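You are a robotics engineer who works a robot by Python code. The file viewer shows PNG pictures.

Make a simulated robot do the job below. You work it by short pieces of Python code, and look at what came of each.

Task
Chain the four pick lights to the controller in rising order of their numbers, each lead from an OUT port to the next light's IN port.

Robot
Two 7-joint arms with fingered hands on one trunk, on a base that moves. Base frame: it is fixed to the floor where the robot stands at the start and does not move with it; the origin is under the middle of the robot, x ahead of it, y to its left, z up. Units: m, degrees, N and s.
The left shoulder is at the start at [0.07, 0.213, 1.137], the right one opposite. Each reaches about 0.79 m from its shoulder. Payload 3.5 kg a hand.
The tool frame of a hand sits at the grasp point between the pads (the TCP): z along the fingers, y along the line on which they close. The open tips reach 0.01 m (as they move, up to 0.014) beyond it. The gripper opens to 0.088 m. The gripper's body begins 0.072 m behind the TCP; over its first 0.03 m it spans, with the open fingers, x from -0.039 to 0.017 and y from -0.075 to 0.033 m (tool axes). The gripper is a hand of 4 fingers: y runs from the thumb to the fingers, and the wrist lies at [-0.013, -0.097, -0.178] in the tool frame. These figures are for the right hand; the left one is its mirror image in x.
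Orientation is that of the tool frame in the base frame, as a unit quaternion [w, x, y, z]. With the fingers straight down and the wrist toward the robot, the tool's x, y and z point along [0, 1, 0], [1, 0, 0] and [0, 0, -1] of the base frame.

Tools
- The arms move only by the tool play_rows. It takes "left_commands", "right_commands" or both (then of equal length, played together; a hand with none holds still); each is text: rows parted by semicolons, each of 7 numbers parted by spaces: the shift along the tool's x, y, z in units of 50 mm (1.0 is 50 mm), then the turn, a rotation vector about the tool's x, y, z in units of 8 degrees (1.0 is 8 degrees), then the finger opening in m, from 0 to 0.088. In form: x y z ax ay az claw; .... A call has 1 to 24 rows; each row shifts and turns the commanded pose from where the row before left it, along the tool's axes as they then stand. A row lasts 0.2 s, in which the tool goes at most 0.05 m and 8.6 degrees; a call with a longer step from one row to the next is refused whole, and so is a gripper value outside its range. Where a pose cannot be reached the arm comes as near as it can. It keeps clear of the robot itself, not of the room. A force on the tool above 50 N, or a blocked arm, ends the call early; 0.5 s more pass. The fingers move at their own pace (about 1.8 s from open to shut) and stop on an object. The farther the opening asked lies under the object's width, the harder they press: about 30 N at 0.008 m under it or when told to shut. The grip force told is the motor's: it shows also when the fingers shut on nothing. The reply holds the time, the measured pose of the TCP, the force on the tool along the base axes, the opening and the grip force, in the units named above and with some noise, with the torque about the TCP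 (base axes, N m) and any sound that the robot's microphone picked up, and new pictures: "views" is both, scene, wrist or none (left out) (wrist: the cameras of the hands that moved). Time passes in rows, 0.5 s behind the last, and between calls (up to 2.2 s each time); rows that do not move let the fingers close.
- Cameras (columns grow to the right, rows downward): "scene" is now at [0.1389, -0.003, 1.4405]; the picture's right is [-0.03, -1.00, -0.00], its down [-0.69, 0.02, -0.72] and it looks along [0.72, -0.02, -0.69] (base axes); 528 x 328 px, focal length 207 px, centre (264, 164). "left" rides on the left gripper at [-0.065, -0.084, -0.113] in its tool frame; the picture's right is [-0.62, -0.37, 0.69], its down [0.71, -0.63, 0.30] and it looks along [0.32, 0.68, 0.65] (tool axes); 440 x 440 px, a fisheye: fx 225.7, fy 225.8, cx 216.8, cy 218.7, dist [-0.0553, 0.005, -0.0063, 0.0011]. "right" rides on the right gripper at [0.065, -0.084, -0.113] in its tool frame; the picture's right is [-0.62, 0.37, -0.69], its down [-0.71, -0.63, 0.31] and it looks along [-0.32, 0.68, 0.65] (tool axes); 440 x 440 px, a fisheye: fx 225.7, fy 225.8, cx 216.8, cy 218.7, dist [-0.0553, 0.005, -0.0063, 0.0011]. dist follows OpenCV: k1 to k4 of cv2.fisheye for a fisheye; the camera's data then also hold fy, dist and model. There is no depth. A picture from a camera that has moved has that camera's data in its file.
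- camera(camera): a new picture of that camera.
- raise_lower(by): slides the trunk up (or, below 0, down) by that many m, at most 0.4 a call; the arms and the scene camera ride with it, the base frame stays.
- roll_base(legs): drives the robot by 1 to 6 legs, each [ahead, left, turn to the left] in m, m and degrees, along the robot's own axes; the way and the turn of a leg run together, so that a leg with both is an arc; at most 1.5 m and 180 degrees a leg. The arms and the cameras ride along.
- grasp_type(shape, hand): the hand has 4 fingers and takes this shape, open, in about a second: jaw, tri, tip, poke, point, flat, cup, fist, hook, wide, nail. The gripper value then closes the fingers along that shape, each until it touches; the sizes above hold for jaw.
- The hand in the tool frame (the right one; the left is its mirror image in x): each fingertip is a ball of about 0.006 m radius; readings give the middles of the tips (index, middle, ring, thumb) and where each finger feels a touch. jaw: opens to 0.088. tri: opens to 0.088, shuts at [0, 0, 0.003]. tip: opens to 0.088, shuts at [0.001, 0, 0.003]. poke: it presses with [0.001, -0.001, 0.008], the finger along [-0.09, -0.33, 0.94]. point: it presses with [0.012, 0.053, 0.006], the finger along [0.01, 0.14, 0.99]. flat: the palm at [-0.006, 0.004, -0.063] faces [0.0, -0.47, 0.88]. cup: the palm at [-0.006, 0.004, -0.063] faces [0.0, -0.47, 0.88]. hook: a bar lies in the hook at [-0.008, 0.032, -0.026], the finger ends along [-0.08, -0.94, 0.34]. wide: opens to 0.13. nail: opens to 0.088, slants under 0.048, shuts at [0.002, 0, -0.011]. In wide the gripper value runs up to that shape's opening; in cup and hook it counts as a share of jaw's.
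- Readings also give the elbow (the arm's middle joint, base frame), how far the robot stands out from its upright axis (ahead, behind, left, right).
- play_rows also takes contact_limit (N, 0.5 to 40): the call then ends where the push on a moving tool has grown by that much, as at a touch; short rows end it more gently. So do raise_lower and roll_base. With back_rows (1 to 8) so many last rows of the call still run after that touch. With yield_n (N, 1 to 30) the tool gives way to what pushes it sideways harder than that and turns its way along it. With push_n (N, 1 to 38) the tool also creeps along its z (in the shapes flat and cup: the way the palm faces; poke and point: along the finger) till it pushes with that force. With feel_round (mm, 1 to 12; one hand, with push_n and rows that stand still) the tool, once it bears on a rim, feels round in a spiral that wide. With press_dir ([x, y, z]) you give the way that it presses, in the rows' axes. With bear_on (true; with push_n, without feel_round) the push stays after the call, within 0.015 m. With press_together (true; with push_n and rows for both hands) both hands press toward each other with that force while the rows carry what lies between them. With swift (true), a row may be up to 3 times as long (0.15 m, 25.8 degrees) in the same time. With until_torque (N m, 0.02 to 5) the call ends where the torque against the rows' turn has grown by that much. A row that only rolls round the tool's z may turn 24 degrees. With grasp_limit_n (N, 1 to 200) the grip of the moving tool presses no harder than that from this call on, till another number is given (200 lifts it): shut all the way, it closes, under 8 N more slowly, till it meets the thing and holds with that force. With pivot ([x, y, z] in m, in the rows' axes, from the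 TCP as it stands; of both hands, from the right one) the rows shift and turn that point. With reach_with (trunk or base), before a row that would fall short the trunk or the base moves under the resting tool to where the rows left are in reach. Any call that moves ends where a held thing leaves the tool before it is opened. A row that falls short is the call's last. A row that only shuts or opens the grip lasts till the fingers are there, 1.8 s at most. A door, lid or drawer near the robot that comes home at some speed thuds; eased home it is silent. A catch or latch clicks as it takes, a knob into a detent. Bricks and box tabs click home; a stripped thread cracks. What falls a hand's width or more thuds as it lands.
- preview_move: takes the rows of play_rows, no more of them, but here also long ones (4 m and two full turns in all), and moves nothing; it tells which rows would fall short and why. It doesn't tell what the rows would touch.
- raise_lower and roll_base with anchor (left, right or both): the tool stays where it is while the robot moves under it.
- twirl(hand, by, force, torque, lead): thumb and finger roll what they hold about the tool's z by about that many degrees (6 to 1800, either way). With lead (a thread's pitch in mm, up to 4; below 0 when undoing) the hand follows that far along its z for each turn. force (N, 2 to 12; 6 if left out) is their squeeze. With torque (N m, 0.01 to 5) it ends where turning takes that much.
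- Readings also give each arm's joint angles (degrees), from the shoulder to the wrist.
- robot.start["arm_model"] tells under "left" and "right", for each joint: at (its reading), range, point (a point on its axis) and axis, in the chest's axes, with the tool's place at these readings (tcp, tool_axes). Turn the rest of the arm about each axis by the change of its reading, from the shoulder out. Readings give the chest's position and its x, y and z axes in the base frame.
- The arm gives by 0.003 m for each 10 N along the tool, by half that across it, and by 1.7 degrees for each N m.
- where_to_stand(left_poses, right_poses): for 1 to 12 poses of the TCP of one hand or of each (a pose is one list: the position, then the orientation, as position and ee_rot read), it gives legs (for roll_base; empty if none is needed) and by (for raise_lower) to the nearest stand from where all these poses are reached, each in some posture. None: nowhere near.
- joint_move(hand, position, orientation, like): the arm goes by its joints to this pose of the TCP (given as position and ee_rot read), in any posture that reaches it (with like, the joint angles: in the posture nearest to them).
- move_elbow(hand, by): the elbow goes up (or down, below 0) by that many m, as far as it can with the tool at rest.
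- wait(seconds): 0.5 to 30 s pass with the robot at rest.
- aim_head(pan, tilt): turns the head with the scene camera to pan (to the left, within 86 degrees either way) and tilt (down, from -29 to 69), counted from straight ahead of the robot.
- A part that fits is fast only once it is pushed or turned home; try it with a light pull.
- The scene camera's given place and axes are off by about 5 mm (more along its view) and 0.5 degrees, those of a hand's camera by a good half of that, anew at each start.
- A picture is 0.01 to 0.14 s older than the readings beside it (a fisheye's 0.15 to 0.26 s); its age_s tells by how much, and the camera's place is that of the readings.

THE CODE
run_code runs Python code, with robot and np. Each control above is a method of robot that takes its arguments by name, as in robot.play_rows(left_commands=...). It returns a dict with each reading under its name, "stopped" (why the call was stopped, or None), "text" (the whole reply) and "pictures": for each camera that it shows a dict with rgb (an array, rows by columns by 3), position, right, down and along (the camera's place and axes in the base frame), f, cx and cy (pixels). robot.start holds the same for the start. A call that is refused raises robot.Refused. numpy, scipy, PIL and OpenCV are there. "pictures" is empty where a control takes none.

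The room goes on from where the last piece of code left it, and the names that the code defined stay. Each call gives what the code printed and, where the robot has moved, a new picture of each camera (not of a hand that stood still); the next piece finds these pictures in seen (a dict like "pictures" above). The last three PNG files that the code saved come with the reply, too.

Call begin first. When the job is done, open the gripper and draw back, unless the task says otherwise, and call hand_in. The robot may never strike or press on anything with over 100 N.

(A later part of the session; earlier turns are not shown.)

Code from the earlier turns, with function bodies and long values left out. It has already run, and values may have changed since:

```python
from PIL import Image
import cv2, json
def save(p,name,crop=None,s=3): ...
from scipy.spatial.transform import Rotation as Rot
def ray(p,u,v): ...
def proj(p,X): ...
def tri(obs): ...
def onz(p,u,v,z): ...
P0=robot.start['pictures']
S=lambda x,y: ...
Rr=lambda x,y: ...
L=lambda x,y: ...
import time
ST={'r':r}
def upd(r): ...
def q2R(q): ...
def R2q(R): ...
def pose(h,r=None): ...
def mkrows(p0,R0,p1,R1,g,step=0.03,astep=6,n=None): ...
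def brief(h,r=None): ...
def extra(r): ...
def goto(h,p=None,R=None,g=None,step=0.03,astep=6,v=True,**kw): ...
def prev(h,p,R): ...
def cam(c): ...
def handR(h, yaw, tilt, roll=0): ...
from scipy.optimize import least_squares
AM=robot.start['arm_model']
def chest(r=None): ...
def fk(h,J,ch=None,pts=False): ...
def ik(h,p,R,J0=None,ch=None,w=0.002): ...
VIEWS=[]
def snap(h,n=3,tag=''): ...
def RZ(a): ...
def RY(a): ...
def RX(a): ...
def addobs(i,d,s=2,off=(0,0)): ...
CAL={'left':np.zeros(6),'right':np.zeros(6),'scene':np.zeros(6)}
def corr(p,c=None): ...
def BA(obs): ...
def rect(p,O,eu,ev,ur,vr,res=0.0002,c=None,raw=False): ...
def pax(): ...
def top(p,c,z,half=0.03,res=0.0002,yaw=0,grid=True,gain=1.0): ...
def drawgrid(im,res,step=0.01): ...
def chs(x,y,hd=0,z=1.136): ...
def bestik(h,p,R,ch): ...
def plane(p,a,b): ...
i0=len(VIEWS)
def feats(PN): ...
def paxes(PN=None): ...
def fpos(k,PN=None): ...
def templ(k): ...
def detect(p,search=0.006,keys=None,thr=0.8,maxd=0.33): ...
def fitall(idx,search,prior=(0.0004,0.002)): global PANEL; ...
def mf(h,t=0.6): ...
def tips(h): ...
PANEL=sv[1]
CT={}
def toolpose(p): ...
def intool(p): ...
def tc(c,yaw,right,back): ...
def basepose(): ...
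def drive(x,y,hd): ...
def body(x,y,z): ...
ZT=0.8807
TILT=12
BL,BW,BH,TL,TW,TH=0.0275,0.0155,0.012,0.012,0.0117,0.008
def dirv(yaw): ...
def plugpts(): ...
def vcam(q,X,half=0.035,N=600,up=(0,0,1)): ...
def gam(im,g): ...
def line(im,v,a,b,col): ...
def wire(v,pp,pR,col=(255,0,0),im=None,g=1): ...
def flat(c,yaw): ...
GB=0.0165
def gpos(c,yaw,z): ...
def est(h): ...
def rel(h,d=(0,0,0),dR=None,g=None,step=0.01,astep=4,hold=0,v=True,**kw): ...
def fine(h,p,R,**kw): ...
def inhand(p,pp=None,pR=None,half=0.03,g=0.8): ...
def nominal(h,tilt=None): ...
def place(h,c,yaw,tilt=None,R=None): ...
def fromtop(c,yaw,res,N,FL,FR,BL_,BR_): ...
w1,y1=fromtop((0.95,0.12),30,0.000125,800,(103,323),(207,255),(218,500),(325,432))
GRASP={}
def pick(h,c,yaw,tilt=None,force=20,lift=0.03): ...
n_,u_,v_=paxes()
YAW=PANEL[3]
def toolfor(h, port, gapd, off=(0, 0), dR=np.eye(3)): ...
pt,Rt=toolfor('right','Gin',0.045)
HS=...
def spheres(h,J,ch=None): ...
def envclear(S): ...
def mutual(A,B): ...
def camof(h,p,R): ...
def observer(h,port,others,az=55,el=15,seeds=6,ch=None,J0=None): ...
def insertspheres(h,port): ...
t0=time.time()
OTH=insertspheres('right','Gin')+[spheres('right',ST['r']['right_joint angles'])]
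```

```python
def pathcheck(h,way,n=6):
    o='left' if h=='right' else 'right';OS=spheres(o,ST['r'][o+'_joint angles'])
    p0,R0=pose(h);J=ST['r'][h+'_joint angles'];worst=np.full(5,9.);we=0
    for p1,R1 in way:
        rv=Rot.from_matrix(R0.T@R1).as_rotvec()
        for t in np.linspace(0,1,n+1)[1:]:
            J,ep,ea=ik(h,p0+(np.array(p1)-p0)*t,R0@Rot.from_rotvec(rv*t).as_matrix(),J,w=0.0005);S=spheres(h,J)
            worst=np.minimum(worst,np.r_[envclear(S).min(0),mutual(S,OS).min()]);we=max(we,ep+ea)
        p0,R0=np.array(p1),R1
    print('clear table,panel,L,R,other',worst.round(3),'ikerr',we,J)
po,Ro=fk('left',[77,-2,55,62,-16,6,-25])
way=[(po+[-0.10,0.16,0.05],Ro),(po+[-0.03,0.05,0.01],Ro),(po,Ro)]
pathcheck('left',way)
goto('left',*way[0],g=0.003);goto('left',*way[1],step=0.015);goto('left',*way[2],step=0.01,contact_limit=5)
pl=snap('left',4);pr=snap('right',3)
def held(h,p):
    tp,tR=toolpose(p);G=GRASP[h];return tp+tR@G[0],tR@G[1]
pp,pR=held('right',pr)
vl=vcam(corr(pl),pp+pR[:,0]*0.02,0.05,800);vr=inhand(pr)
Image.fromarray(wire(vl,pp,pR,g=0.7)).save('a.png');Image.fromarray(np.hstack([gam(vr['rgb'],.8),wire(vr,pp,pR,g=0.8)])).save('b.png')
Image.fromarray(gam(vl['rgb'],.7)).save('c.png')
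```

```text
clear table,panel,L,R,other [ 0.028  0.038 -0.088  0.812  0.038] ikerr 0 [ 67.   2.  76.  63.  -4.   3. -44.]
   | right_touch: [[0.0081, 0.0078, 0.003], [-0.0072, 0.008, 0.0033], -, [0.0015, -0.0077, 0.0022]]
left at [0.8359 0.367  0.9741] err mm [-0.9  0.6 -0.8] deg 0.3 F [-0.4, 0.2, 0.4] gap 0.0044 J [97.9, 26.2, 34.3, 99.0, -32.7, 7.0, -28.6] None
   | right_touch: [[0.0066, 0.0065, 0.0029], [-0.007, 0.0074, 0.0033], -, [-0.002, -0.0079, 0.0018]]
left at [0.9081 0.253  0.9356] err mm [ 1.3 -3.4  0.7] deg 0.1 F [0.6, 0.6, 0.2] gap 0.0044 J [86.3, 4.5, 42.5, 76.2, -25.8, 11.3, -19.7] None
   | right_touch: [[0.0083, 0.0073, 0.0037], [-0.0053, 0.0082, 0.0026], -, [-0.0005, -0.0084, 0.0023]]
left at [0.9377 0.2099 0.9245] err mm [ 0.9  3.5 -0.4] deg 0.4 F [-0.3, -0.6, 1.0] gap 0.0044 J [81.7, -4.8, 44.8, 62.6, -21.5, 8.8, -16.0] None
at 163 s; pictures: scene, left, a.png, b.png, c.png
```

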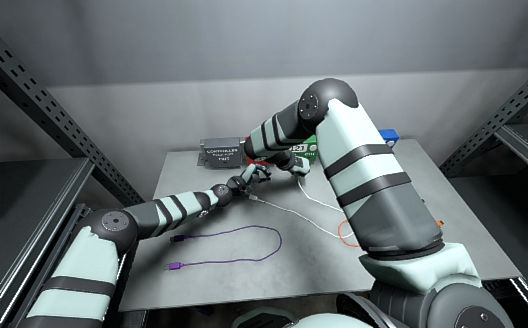

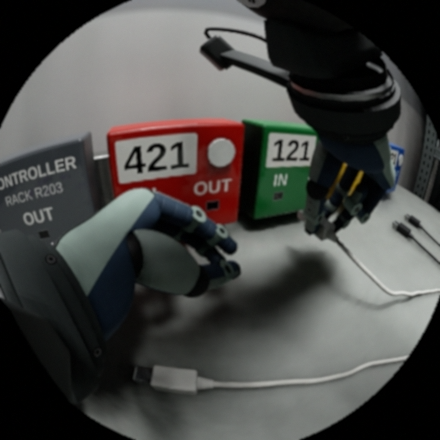

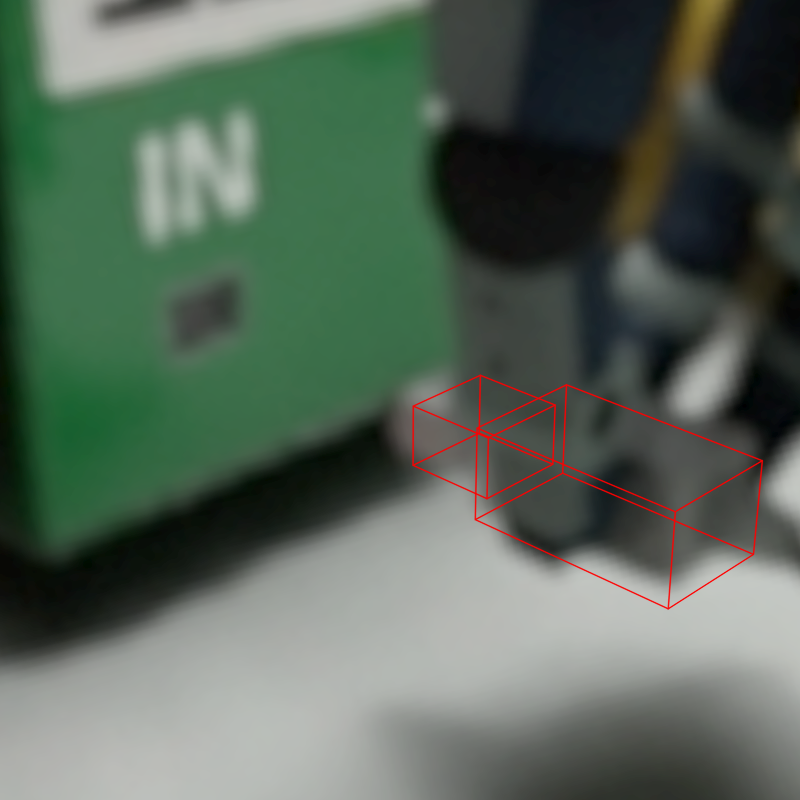

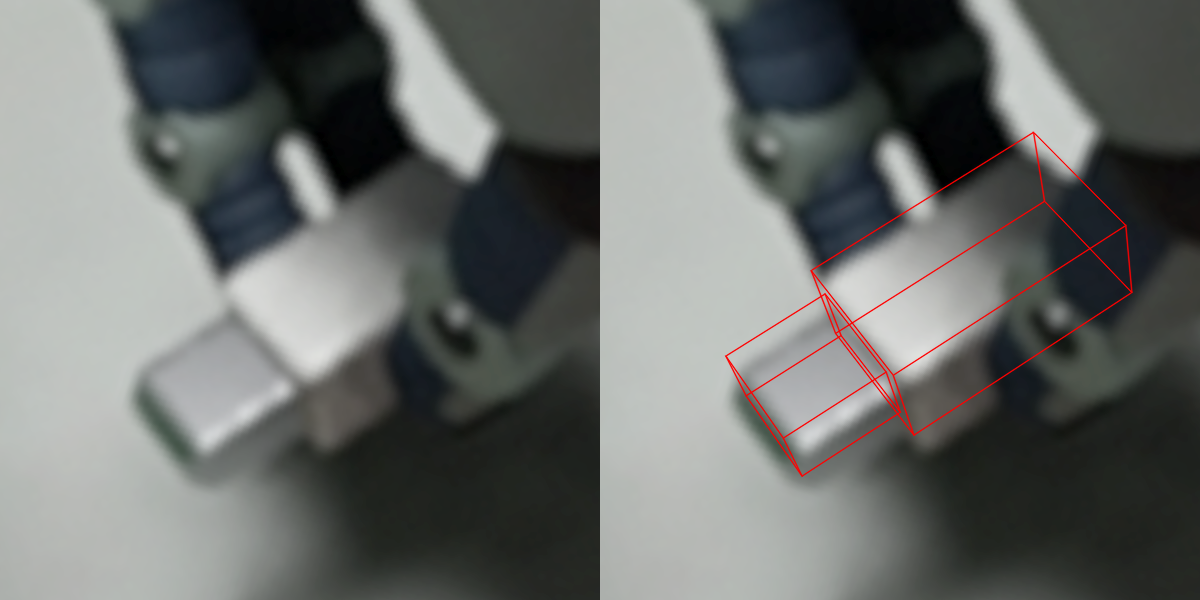

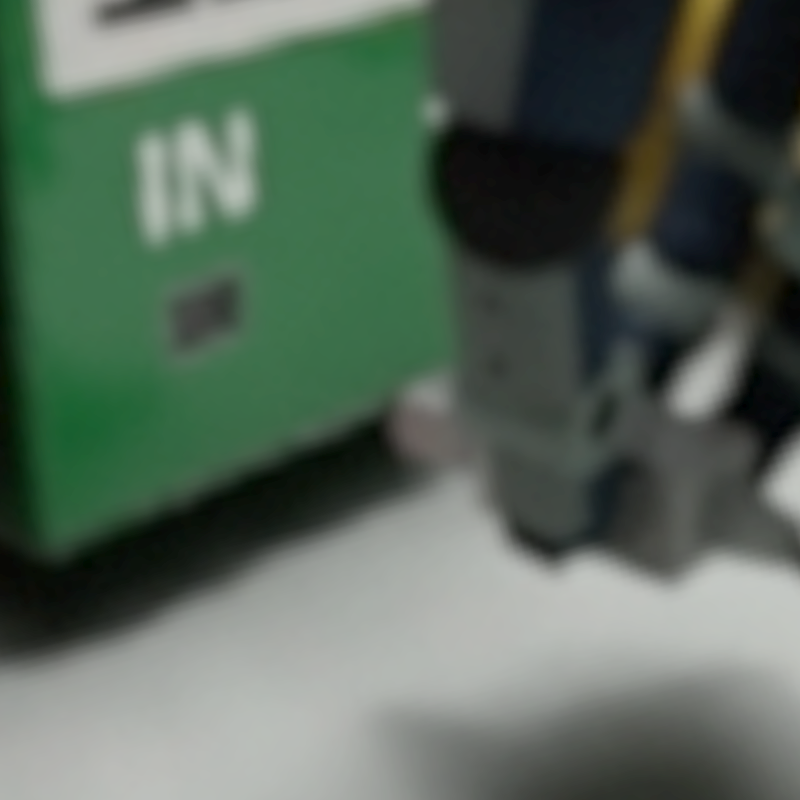

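```python
for J in [[97.9,26.2,34.3,99.0,-32.7,7.0,-28.6],[153.4,14.2,23.6,135.5,27.9,14.8,5.9],ST['r']['left_joint angles']]:
    print('left max y',(spheres('left',J)[:,1]+spheres('left',J)[:,3]).max().round(3))
def refine(p,search=0.004,show=True):
    # camera pose corrected on the panel's marks in this very picture
    d=detect(p,search,thr=0.82);q=corr(p)
    def cc(x): return corr(p,CAL[p['h']]+x)
    def f(x):
        c=cc(x);return np.r_[np.ravel([(proj(c,fpos(k))-o[0])/0.25 for k,o in d.items()]),x[:3]/0.0006,x[3:]/0.002]
    s=least_squares(f,np.zeros(6),x_scale=0.001,loss='soft_l1')
    if show: print('refine',list(d),(s.x*1000).round(1),'res',np.abs(s.fun[:-6]).max().round(1) if d else None)
    return cc(s.x)
ql=refine(pl);qr=refine(pr)
def fitplug(views,pp,pR,sig=(0.003,0.15),dims=False):
    P=plugpts()
    def mk(x): return pp+x[:3],pR@Rot.from_rotvec(x[3:6]).as_matrix()
    def f(x):
        a,R=mk(x);res=[]
        for v,pts,s in views:
            for k,uv in pts:
                if '-' in k:
                    A,B=[proj(v,a+R@P[j]) for j in k.split('-')];t=(B-A)/np.linalg.norm(B-A);e=np.array(uv)-A
                    res.append([(t[0]*e[1]-t[1]*e[0])/s])
                else: res.append((proj(v,a+R@P[k])-uv)/s)
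        return np.r_[np.concatenate(res),x[:3]/sig[0],x[3:6]/np.array([0.04,sig[1],sig[1]])]
    s=least_squares(f,np.zeros(6),x_scale=0.001)
    sd=np.sqrt(np.diag(np.linalg.inv(s.jac.T@s.jac)))
    print('shift mm',(s.x[:3]*1000).round(1),'rot deg',np.degrees(s.x[3:]).round(1),'sd',(sd[:3]*1000).round(1),np.degrees(sd[3:]).round(1),'res',s.fun[:-6].round(1))
    return mk(s.x)
def report(pp,pR,port):
    t=pp+pR[:,0]*TL-fpos(port);e=Rot.from_matrix(RZ(YAW).T@pR).as_euler('xyz',degrees=True)
    print('tip: gap %.1f right %.1f down %.1f mm; roll %.1f pitch(down+) %.1f yaw(left+) %.1f'%(-t@n_*1000,t@u_*1000,t@v_*1000,*e))
pp2,pR2=fitplug([(vr,[('tRU',(141,378)),('tLU',(200,455)),('sRU',(221,291)),('sLU',(305,390)),('sLD',(327,459)),('sRU-bRU',(400,165)),('sLU-bLU',(395,330)),('tRU-rRU',(200,333))],4),
 (vl,[('bLD',(672,585)),('bRU',(760,432)),('tLD',(393,457)),('tLU',(392,402)),('sLD-bLD',(620,555))],6)],pp,pR)
report(pp2,pR2,'Gin')
Image.fromarray(np.hstack([wire(vr,pp2,pR2,g=0.8),cv2.resize(wire(vl,pp2,pR2,g=0.6)[250:650,380:780],(600,600))])).save('a.png')
```

```text
left max y 0.698
left max y 0.603
left max y 0.555
refine ['RTL', 'RTR', 'RBL', 'RBR', 'Gin', 'GTL', 'GTR', 'GBL', 'GBR'] [-1.3  0.3 -0.7 -0.6 -1.2  0.4] res 6.7
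refine ['GTL'] [ 0.4 -1.3 -0.1  0.5  0.2  0.3] res 0.2
shift mm [-0.2  3.8  2.2] rot deg [1.  3.1 2. ] sd [0.2 0.3 0.4] [1.3 1.1 1. ] res [-1.1  0.1 -0.2  1.2 -0.6 -1.5  0.7 -0.3  1.9 -3.   1.8  1.1  0.  -2.5
  0.7 -2.5  0.9 -0.5  1.4 -0.6  0.3 -3.2]
tip: gap 45.2 right -2.9 down -1.4 mm; roll 1.0 pitch(down+) 3.0 yaw(left+) 2.0
at 163 s; pictures: a.png
```

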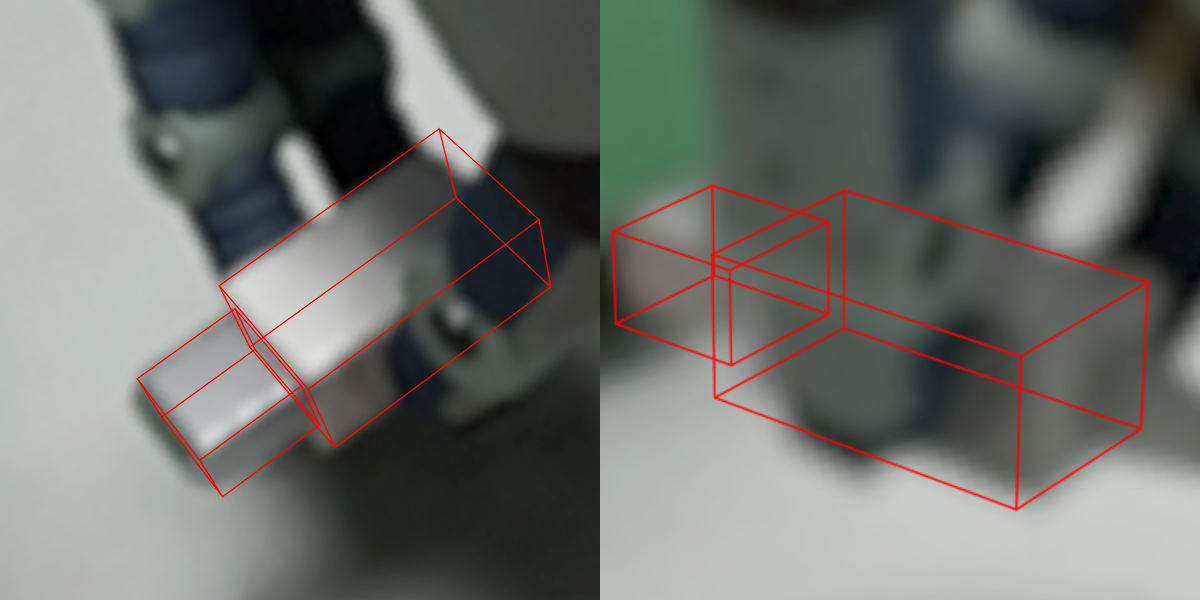

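```python
w2c=onz(ql,175,378,ZT+0.007);print(w2c)
vs=[vcam(ql,w2c,0.03,600),vcam(refine(VIEWS[i0+3]),[0.8975,0.151,0.887],0.03,600),vcam(refine(VIEWS[i0+2]),[0.8975,0.151,0.887],0.03,600),vcam(refine(VIEWS[i0+5]),[0.8975,0.151,0.887],0.03,600)]
ims=[wire(vs[0],*flat(w2c,70),g=0.6)*0+gam(vs[0]['rgb'],0.6)]+[wire(v,*flat((0.8975,0.15125),68.7)) for v in vs[1:]]
Image.fromarray(np.vstack([np.hstack(ims[:2]),np.hstack(ims[2:])])).save('a.png')
```

```text
[0.87220262 0.2615256  0.8877    ]
refine ['Rout', 'RTR', 'RBR', 'Gout', 'Gin', 'GTL', 'GTR', 'GBL', 'GBR', 'Yin', 'YBL'] [ 0.1 -0.1  0.9  0.1 -0.7  0.5] res 2.3
refine ['C', 'Rout', 'RTR', 'RBR', 'Gout', 'Gin', 'GTL', 'GTR', 'GBL', 'GBR'] [ 0.1  0.1 -0.1 -0.6  0.1 -0.7] res 1.0
refine ['C', 'Rout', 'Rin', 'RTL', 'RTR', 'RBL', 'RBR'] [-0.  -0.4  0.2  1.   0.7  0.1] res 0.7
at 163 s; pictures: a.png
```

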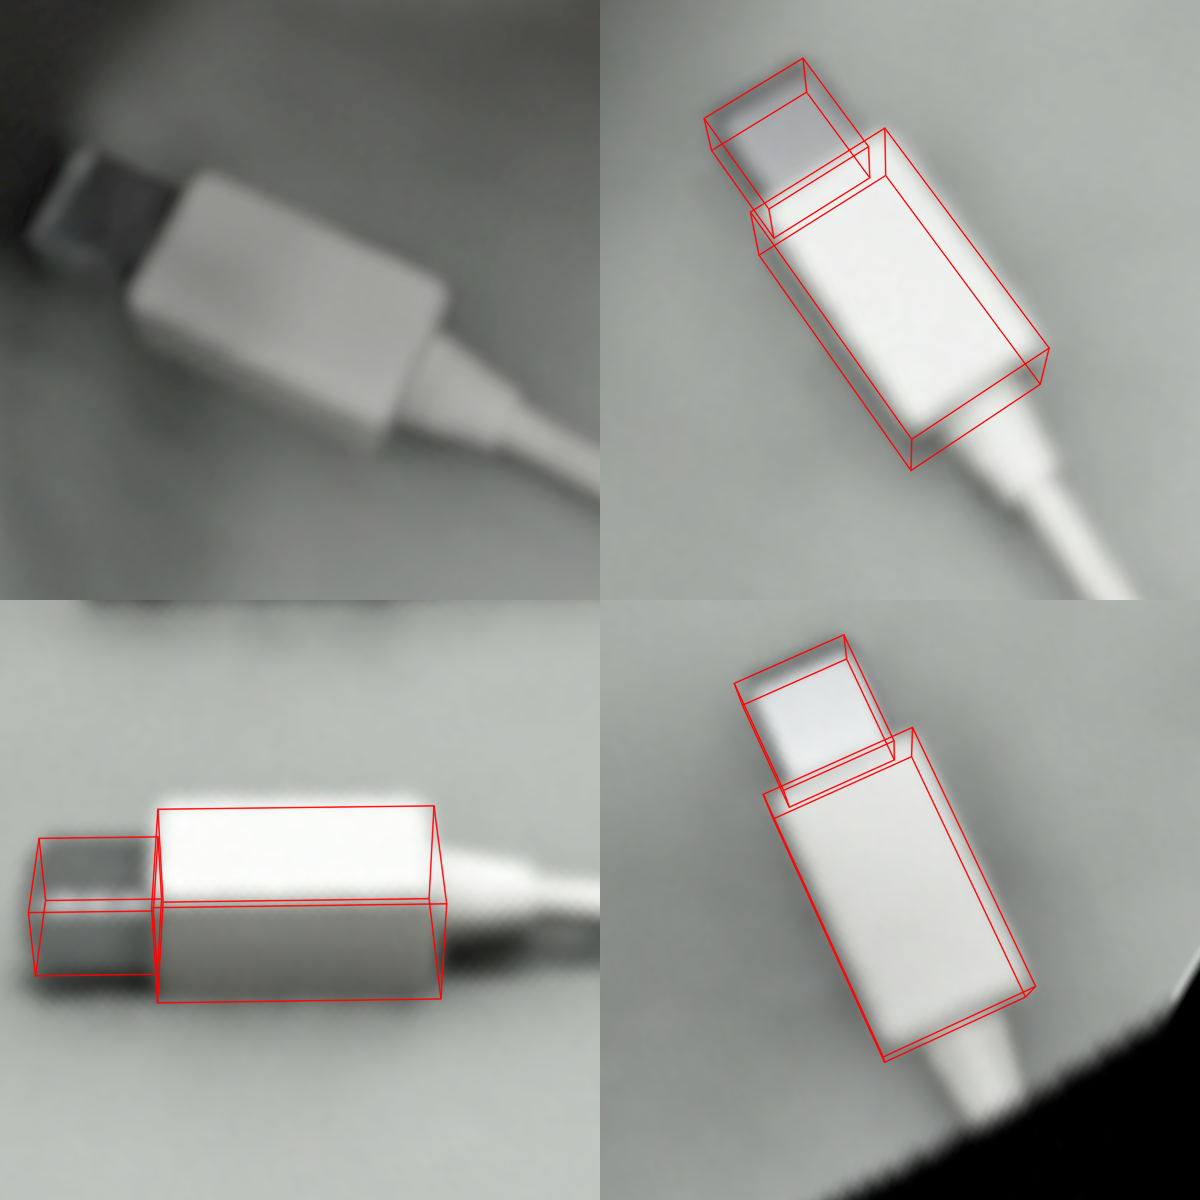

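```python
def fithand(h,p,pts,G0=None,sz=0.0007,sp=0.03):
    G0=G0 or GRASP[h];tp,tR=toolpose(p);v=inhand(p);P=plugpts()
    def mk(x): return G0[0]+G0[1]@x[:3],G0[1]@Rot.from_rotvec(x[3:]).as_matrix()
    def f(x):
        a,R=mk(x);res=[]
        for k,uv in pts:
            if '-' in k:
                A,B=[proj(v,tp+tR@(a+R@P[j])) for j in k.split('-')];t=(B-A)/np.linalg.norm(B-A);e=np.array(uv)-A
                res.append([(t[0]*e[1]-t[1]*e[0])/3])
            else: res.append((proj(v,tp+tR@(a+R@P[k]))-uv)/5)
        c=a-R[:,0]*GB
        return np.r_[np.concatenate(res),c[1]/0.0005,x[0]/0.003,(x[2]+GB*x[4])/sz,x[3]/0.03,x[4]/sp,x[5]/0.1]
    s=least_squares(f,np.zeros(6),x_scale=0.001)
    print('shift mm',(s.x[:3]*1000).round(1),'rot deg',np.degrees(s.x[3:]).round(1),'res',s.fun.round(1))
    G=mk(s.x);print(G[0].round(4));return G,wire(v,tp+tR@G[0],tR@G[1],g=0.8)
G,im=fithand('right',pr,[('sRU-bRU',(228,283)),('sRU-bRU',(300,232)),('sRU-bRU',(400,168)),('sLD-bLD',(335,455)),('sLD-bLD',(385,422)),('tRU-rRU',(150,372)),('tRU-rRU',(225,318)),('tLD-rLD',(225,480)),('tRD-tLD',(160,440)),('sRU-sLU',(240,312)),('sRU-sLU',(290,372))])
GRASP['right']=G
Image.fromarray(im).save('b.png')
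def portwire(im,v,port):
    c=fpos(port);Q=[c+a*0.0065*u_+b*0.0045*v_ for a,b in [(-1,-1),(1,-1),(1,1),(-1,1)]]
    for i in range(4): line(im,v,Q[i],Q[(i+1)%4],(0,255,255))
    return im
def look(h,port,name='a.png',g=0.7):
    o='left' if h=='right' else 'right'
    po=snap(o,4);ph=snap(h,2);qo=refine(po)
    pp,pR=held(h,ph);report(pp,pR,port)
    v=vcam(qo,fpos(port)-n_*0.012,0.03,600)
    Image.fromarray(np.hstack([gam(v['rgb'],g),portwire(wire(v,pp,pR,g=g),v,port)])).save(name)
    return v,ph
fine('right',*toolfor('right','Gin',0.02),step=0.005,contact_limit=3)
fine('right',*toolfor('right','Gin',0.006),step=0.003,contact_limit=3)
v,ph=look('right','Gin')
```

```text
shift mm [0.7 2.7 0.2] rot deg [ 0.9 -2.1  3.3] res [-0.  -1.  -0.5  2.1  2.7  1.1 -0.  -3.1  1.5 -1.2 -0.2 -1.8  0.2 -0.7
  0.5 -1.2  0.6]
[ 0.0146 -0.0017  0.0099]
   | right_touch: [[0.0078, 0.006, 0.0031], [-0.0071, 0.0066, 0.0029], -, [0.001, -0.0086, 0.0021]]
right at [0.9732, 0.1102, 0.9352] F [0.4, -0.7, 0.0] T [-0.02, -0.01, -0.03] gap 0.0102 gf 20.1
   | right_touch: [[0.0066, 0.0062, 0.0024], [-0.0078, 0.0085, 0.0027], -, [0.0, -0.0092, 0.0022]]
right at [0.9879, 0.1096, 0.9344] F [-0.2, 0.0, 0.1] T [-0.03, -0.02, -0.03] gap 0.0102 gf 20.3
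refine ['RTL', 'RTR', 'RBL', 'RBR', 'GTL', 'GBL', 'GBR'] [-1.2  0.3 -0.6 -0.2 -0.9 -0.6] res 2.0
tip: gap 6.3 right -2.3 down -1.9 mm; roll 0.1 pitch(down+) 0.2 yaw(left+) -0.1
at 169 s; pictures: scene, right, b.png, a.png
```

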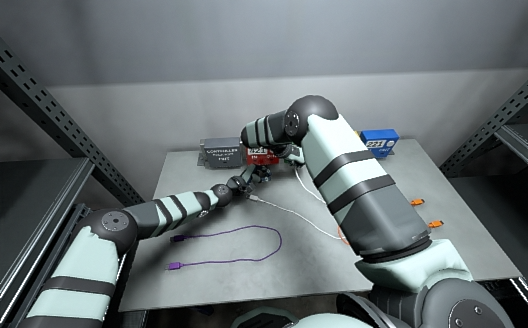

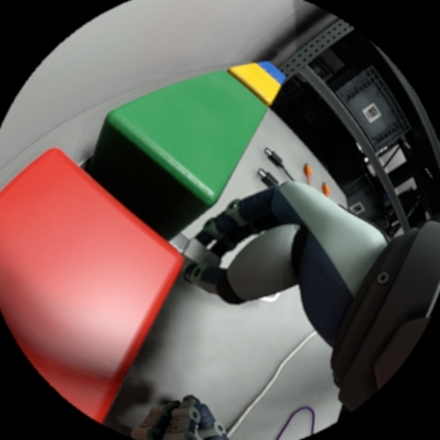

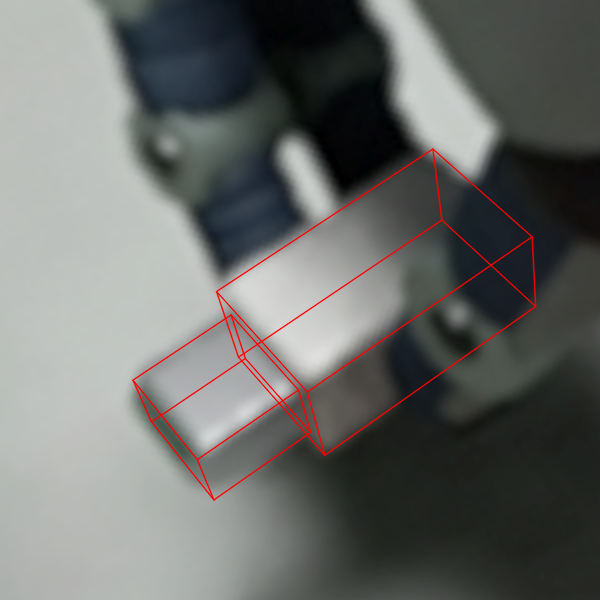

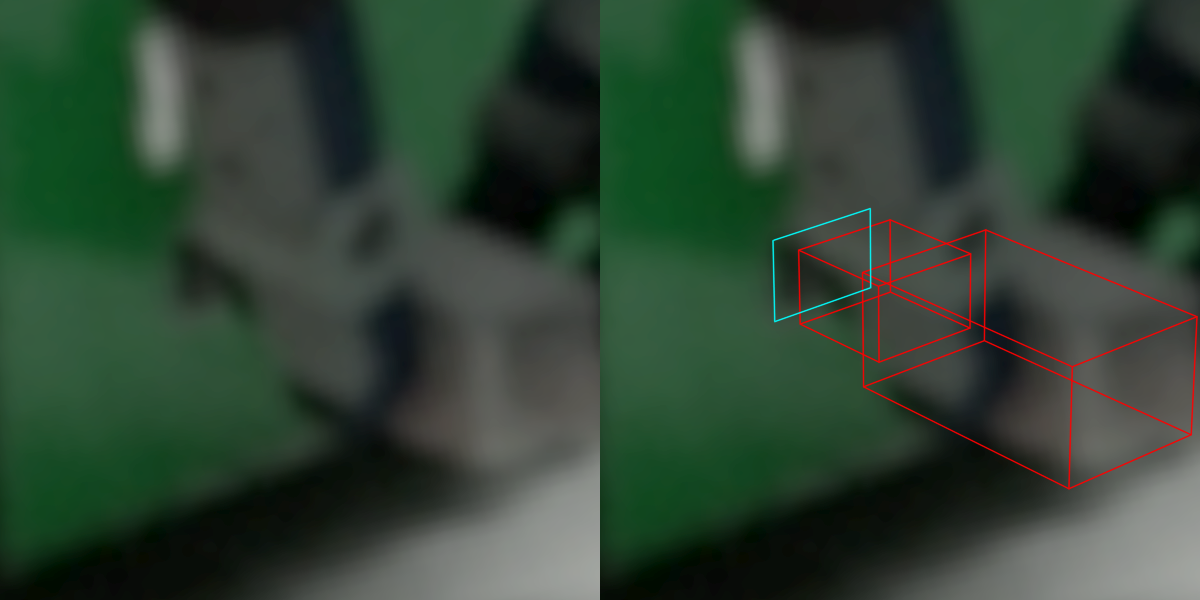

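```python
rel('right',0.002*u_+0.003*v_,grasp_limit_n=30)
v,ph=look('right','Gin',g=0.55)
```

```text
| right_touch: [[0.008, 0.0064, 0.0027], [-0.007, 0.0085, 0.0032], -, [-0.0015, -0.0094, 0.0022]]
right at [0.9874, 0.1086, 0.9322] F [-0.9, 0.3, -0.3] T [0.0, 0.05, 0.02] gap 0.0086 gf 30.8
refine ['RTL', 'RTR', 'RBL', 'RBR', 'GTL', 'GBL', 'GBR'] [-1.2  0.4 -0.7 -0.3 -1.1 -0.5] res 1.8
tip: gap 7.6 right 1.0 down 3.0 mm; roll 0.0 pitch(down+) 0.4 yaw(left+) -0.0
at 170 s; pictures: scene, right, a.png
```

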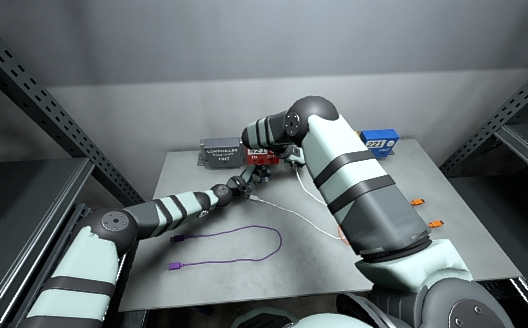

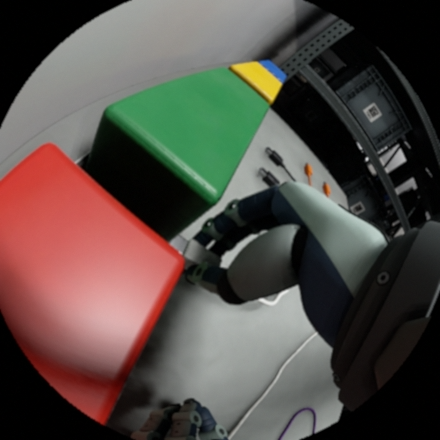

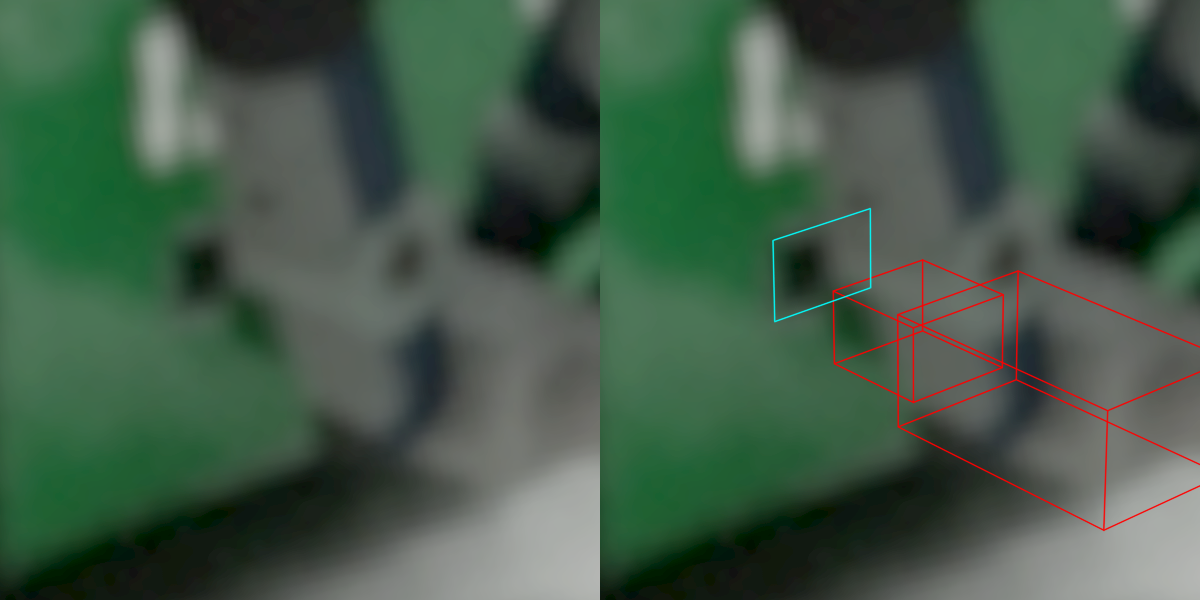

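```python
rel('right',-0.001*v_,v=False)
print(mf('right'))
r=rel('right',0.014*n_,step=0.001,contact_limit=3)
print(mf('right'))
v,ph=look('right','Gin',g=0.55)
```

```text
[ 0.21  0.06 -0.13]
   | right_touch: [[0.0074, 0.0067, 0.0029], [-0.007, 0.008, 0.0034], -, [-0.0004, -0.0092, 0.0021]]
   | stopped in row 9 (right hand): the force on the tool changed by as much as was asked; the commanded pose now lies on the row's line, as far along as the tool got
right at [0.9916, 0.1086, 0.9309] F [-1.0, 0.0, 0.5] T [-0.03, -0.01, 0.03] gap 0.0084 gf 30.8
[-2.49 -0.55 -0.24]
refine ['RTL', 'RTR', 'RBL', 'RBR', 'GTL', 'GTR', 'GBL', 'GBR'] [-1.2  0.4 -0.9 -0.1 -0.9 -0.2] res 8.5
tip: gap 2.9 right 1.2 down 2.5 mm; roll 0.1 pitch(down+) 0.4 yaw(left+) -0.0
at 175 s; pictures: scene, right, a.png
```

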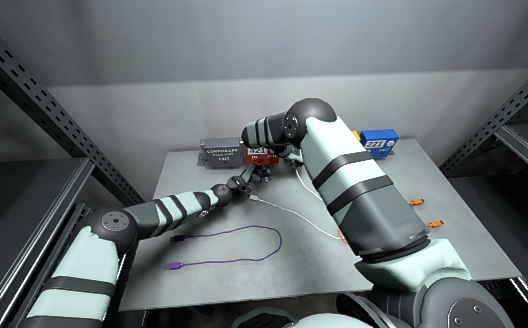

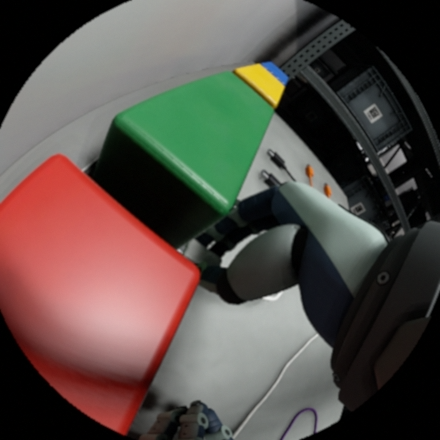

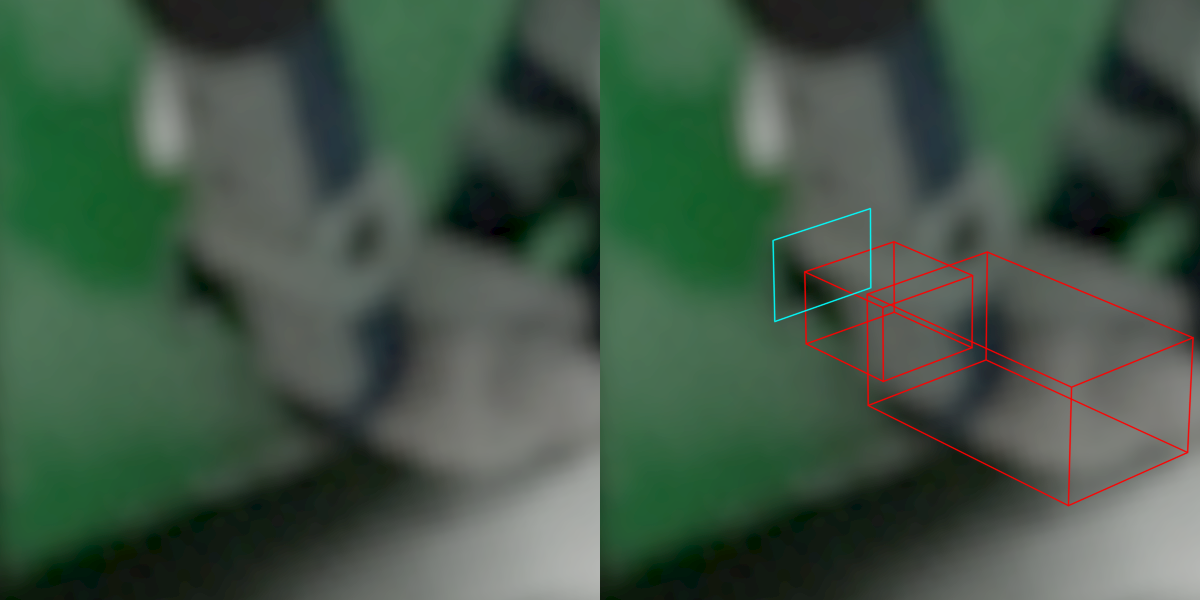

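```python
def feel(h,push=10,rad=3,rows=10):
    p0,R0=pose(h);d=R0.T@n_
    r=upd(robot.play_rows(**{h+'_commands':';'.join(['0 0 0 0 0 0 0']*rows)},push_n=push,feel_round=rad,press_dir=[float(x) for x in d]))
    extra(r);p1=pose(h)[0];print('moved n,u,v',((p1-p0)@np.array([n_,u_,v_]).T*1000).round(1),'F',r.get(h+'_mean force'),r[h+'_ft_force'],'T',r[h+'_ft_torque'],'gap',r[h+'_finger_gap'])
    return r
r=feel('right')
v,ph=look('right','Gin',g=0.55)
```

```text
| right_touch: [[0.0065, 0.0063, 0.0033], [-0.0081, 0.0082, 0.0023], -, [-0.0004, -0.0093, 0.0023]]
   | the right tool went since the first touch: [0.0097, 0.0037, 0.0006]
   | stopped in row 10 (right hand): it sank and bears again, or is held from two sides; the commanded pose is now the measured one
moved n,u,v [11.7 -2.9 -1.2] F [-5.26, -0.39, 0.44] [-5.4, 0.2, 1.3] T [-0.02, -0.04, 0.02] gap 0.0084
refine ['RTL', 'RTR', 'RBL', 'RBR', 'GTL', 'GBL'] [-1.8 -0.1 -0.2  0.2 -1.4 -0.7] res 16.7
tip: gap -8.2 right -1.1 down 2.0 mm; roll 0.1 pitch(down+) 0.3 yaw(left+) -0.2
at 190 s; pictures: scene, right, a.png
```

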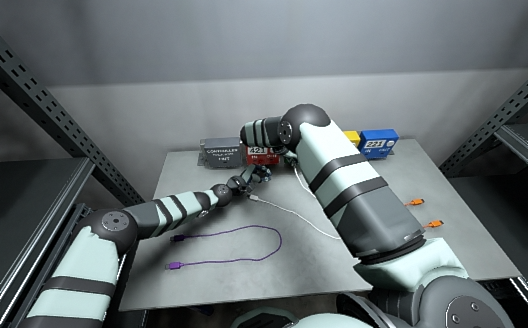

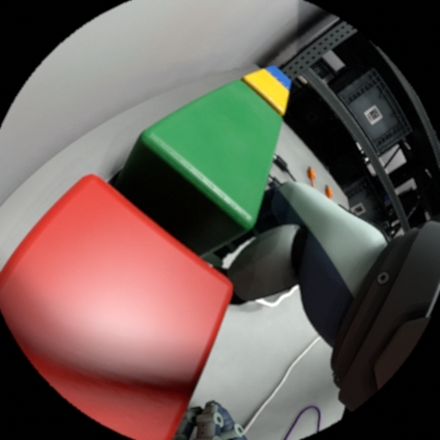

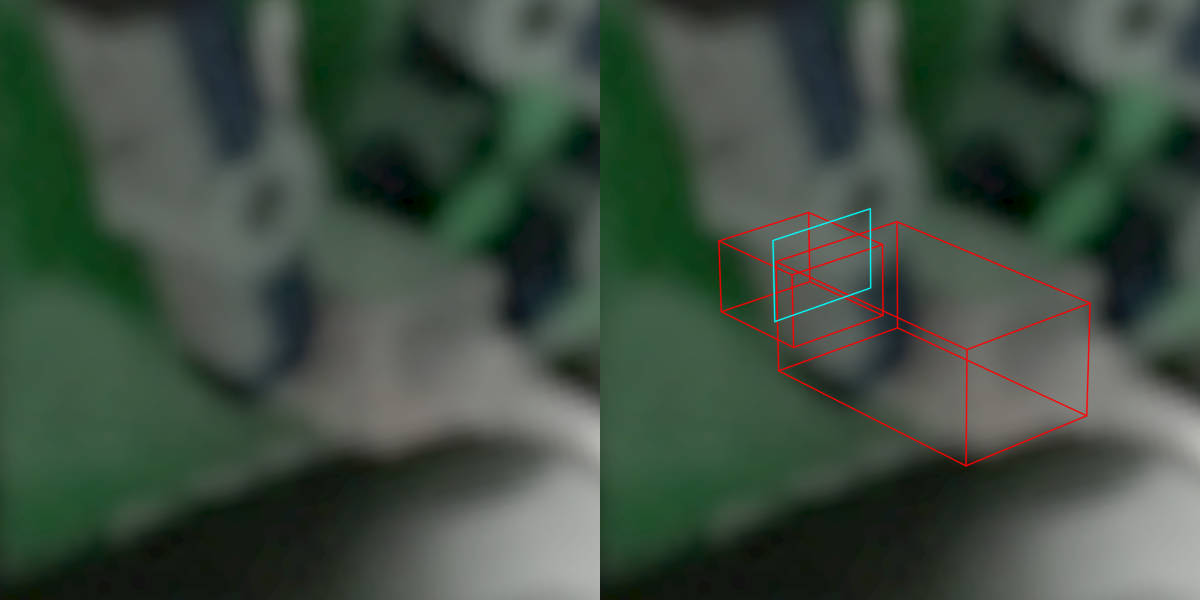

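```python
def pushlog(h,d,n,fmax=18):
    for i in range(n):
        r=rel(h,d,hold=2,v=False)
        F=np.array(r[h+'_mean force']);e=est(h)[0]
        print('pos',((e-PANEL[:3])@np.array([n_,u_,v_]).T*1000).round(1),'F nuv',(F@np.array([n_,u_,v_]).T).round(1),'T',r[h+'_ft_torque'],[l for l in r['text'].split('\n') if 'sound' in l or 'click' in l or 'stopped' in l])
        if abs(F@n_)>fmax or r['stopped']: break
pushlog('right',0.0007*n_,8)
v,ph=look('right','Gin',g=0.55)
```

```text
pos [ -19.3 -209.1   -5.5] F nuv [-5.1 -0.4 -0.2] T [-0.01, -0.01, 0.01] []
pos [ -19.1 -209.1   -5.6] F nuv [-6.8  0.3 -0.3] T [-0.03, -0.01, 0.06] []
pos [ -19.  -208.9   -6.1] F nuv [-8.6  0.5 -0.7] T [0.03, 0.0, -0.01] []
pos [ -19.  -208.9   -6.1] F nuv [-8.4  0.2 -1.3] T [0.03, -0.01, 0.0] []
pos [ -18.6 -208.2   -5.5] F nuv [-9.5  0.  -0.9] T [0.03, 0.04, 0.0] []
pos [ -15.8 -210.6   -5.3] F nuv [-7.8 -1.  -0.8] T [-0.03, -0.03, 0.05] []
pos [ -15.8 -208.3   -6.7] F nuv [-8.8 -0.8 -0.5] T [0.01, 0.01, 0.04] []
pos [ -15.6 -208.5   -6.6] F nuv [-8.6 -0.4 -0.6] T [0.0, -0.02, 0.01] []
refine ['RTL', 'RTR', 'RBL', 'RBR', 'GTL'] [-1.6  0.2 -1.3 -0.1 -1.1  0.7] res 10.5
tip: gap -12.3 right -0.2 down 0.6 mm; roll -0.1 pitch(down+) 0.5 yaw(left+) -0.4
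at 198 s; pictures: scene, right, a.png
```

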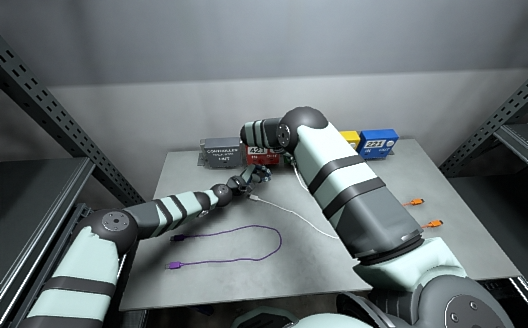

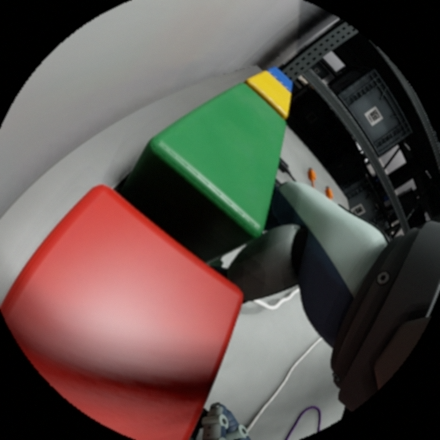

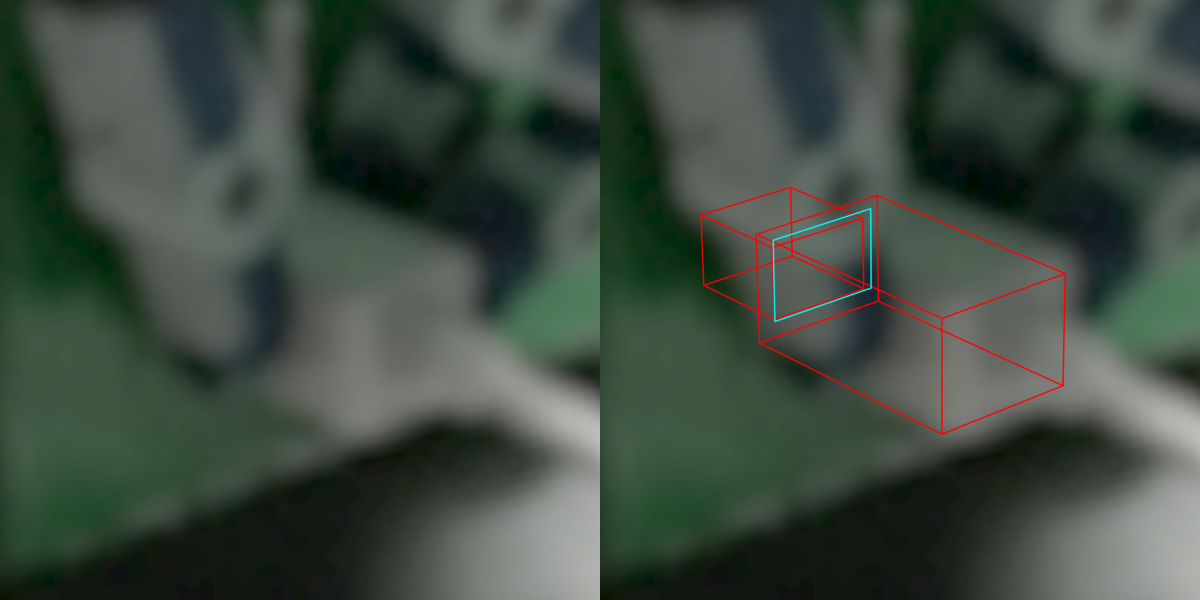

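```python
pushlog('right',0.0007*n_,7,fmax=15)
v,ph=look('right','Gin',g=0.55)
```

```text
pos [ -14.8 -209.8   -6.2] F nuv [-10.4  -0.1  -0.5] T [0.02, 0.07, 0.01] []
pos [ -14.5 -209.8   -5.5] F nuv [-9.1 -0.4 -1.1] T [0.02, 0.01, 0.05] []
pos [ -14.4 -209.8   -5.5] F nuv [-10.8  -1.5  -1.2] T [0.01, 0.01, 0.04] []
pos [ -14.4 -209.8   -5.5] F nuv [-11.3  -1.   -1.3] T [-0.03, -0.03, 0.06] []
pos [ -12.7 -210.    -6.8] F nuv [-12.6   0.    0.2] T [0.0, 0.03, 0.06] []
pos [ -14.1 -208.9   -6.5] F nuv [-12.7   0.3  -0.9] T [0.01, 0.03, -0.05] []
pos [ -14.  -208.9   -6.4] F nuv [-14.1   0.2  -0.9] T [0.0, 0.02, 0.01] []
refine ['RTL', 'RTR', 'RBL', 'RBR', 'GTL'] [-1.4  0.1 -1.7 -0.3 -1.6  2.6] res 14.2
tip: gap -14.6 right -1.4 down 0.8 mm; roll -0.0 pitch(down+) 0.6 yaw(left+) -0.2
at 205 s; pictures: scene, right, a.png
```

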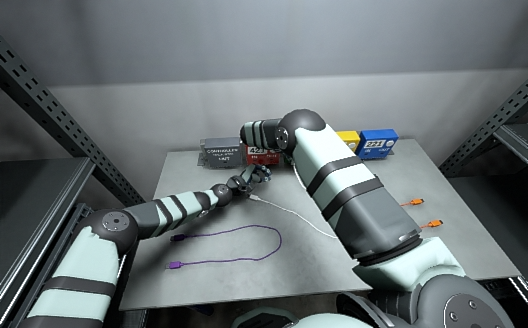

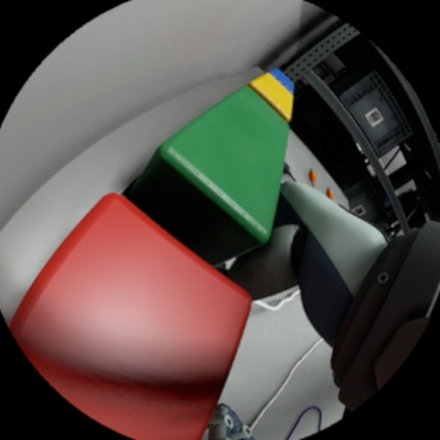

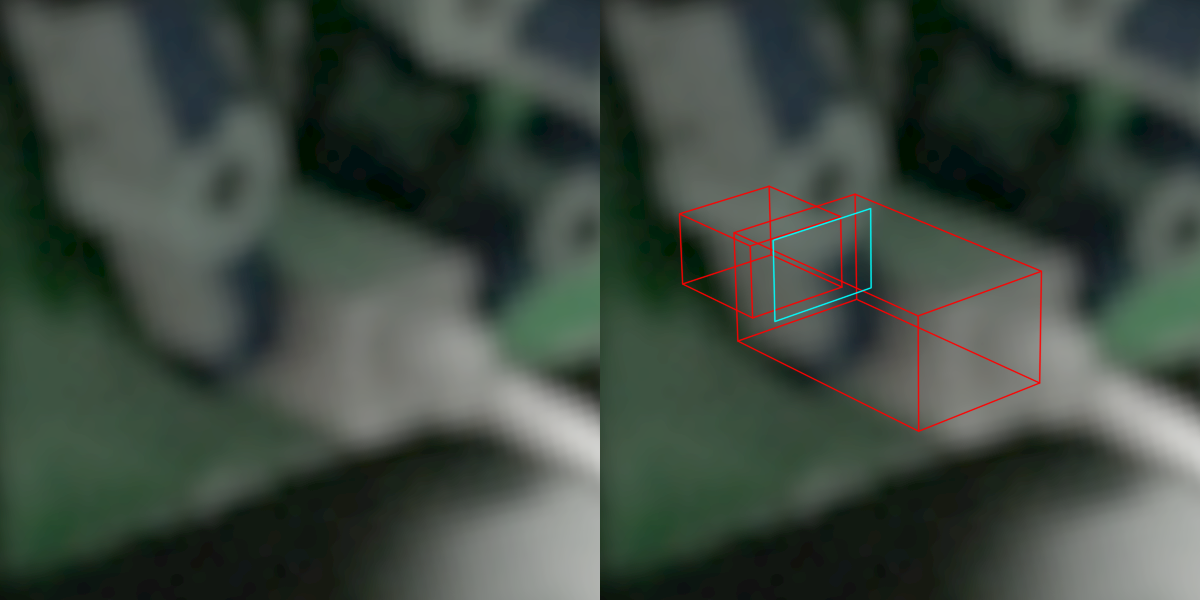

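```python
def relax(h,target=1.0):
    for i in range(6):
        F=mf(h,0.8);fn=-F@n_
        print('relax',(F@np.array([n_,u_,v_]).T).round(1))
        if fn<target+1: break
        rel(h,-n_*min(0.003,(fn-target)*0.0003),v=False)
relax('right')
rel('right',g=0.028)
rel('right',-0.012*n_+np.array([0,0,0.012]),step=0.004,contact_limit=4)
rel('right',-0.035*n_+np.array([0,0,0.02]),step=0.008,contact_limit=4)
def seated(port): return fpos(port),RZ(YAW)
def inspect(cams,port,name='a.png',g=0.7):
    ims=[]
    for c in cams:
        q=refine(snap(c,3));v=vcam(q,fpos(port)-n_*0.012,0.03,600)
        ims.append(np.hstack([gam(v['rgb'],g),wire(v,*seated(port),g=g)]))
    Image.fromarray(np.vstack(ims)).save(name)
inspect(['right','left'],'Gin')
```

```text
relax [-12.3   0.   -1.5]
relax [-7.  -1.1 -0.8]
relax [-4.5 -0.9 -0.7]
relax [-2.1 -2.2 -0.5]
relax [-2.4 -1.7 -0.1]
relax [-4.9 -1.3 -0.1]
right at [1.0076, 0.1132, 0.9323] F [-1.07, 0.06, 0.47] T [0.01, 0.0, -0.02] gap 0.0283 gf 0.1
right at [0.9942, 0.111, 0.9435] F [0.2, -0.4, -0.7] T [-0.02, -0.02, 0.02] gap 0.0282 gf 0.0
right at [0.9605, 0.1078, 0.9658] F [0.1, -0.4, -1.0] T [0.03, 0.0, -0.01] gap 0.0282 gf 0.1
refine [] [0. 0. 0. 0. 0. 0.] res None
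refine ['RTL', 'RTR', 'RBL', 'RBR', 'GTL', 'GBL'] [-1.3  0.5 -0.7 -1.1 -1.6  1. ] res 1.6
at 218 s; pictures: scene, right, a.png
```

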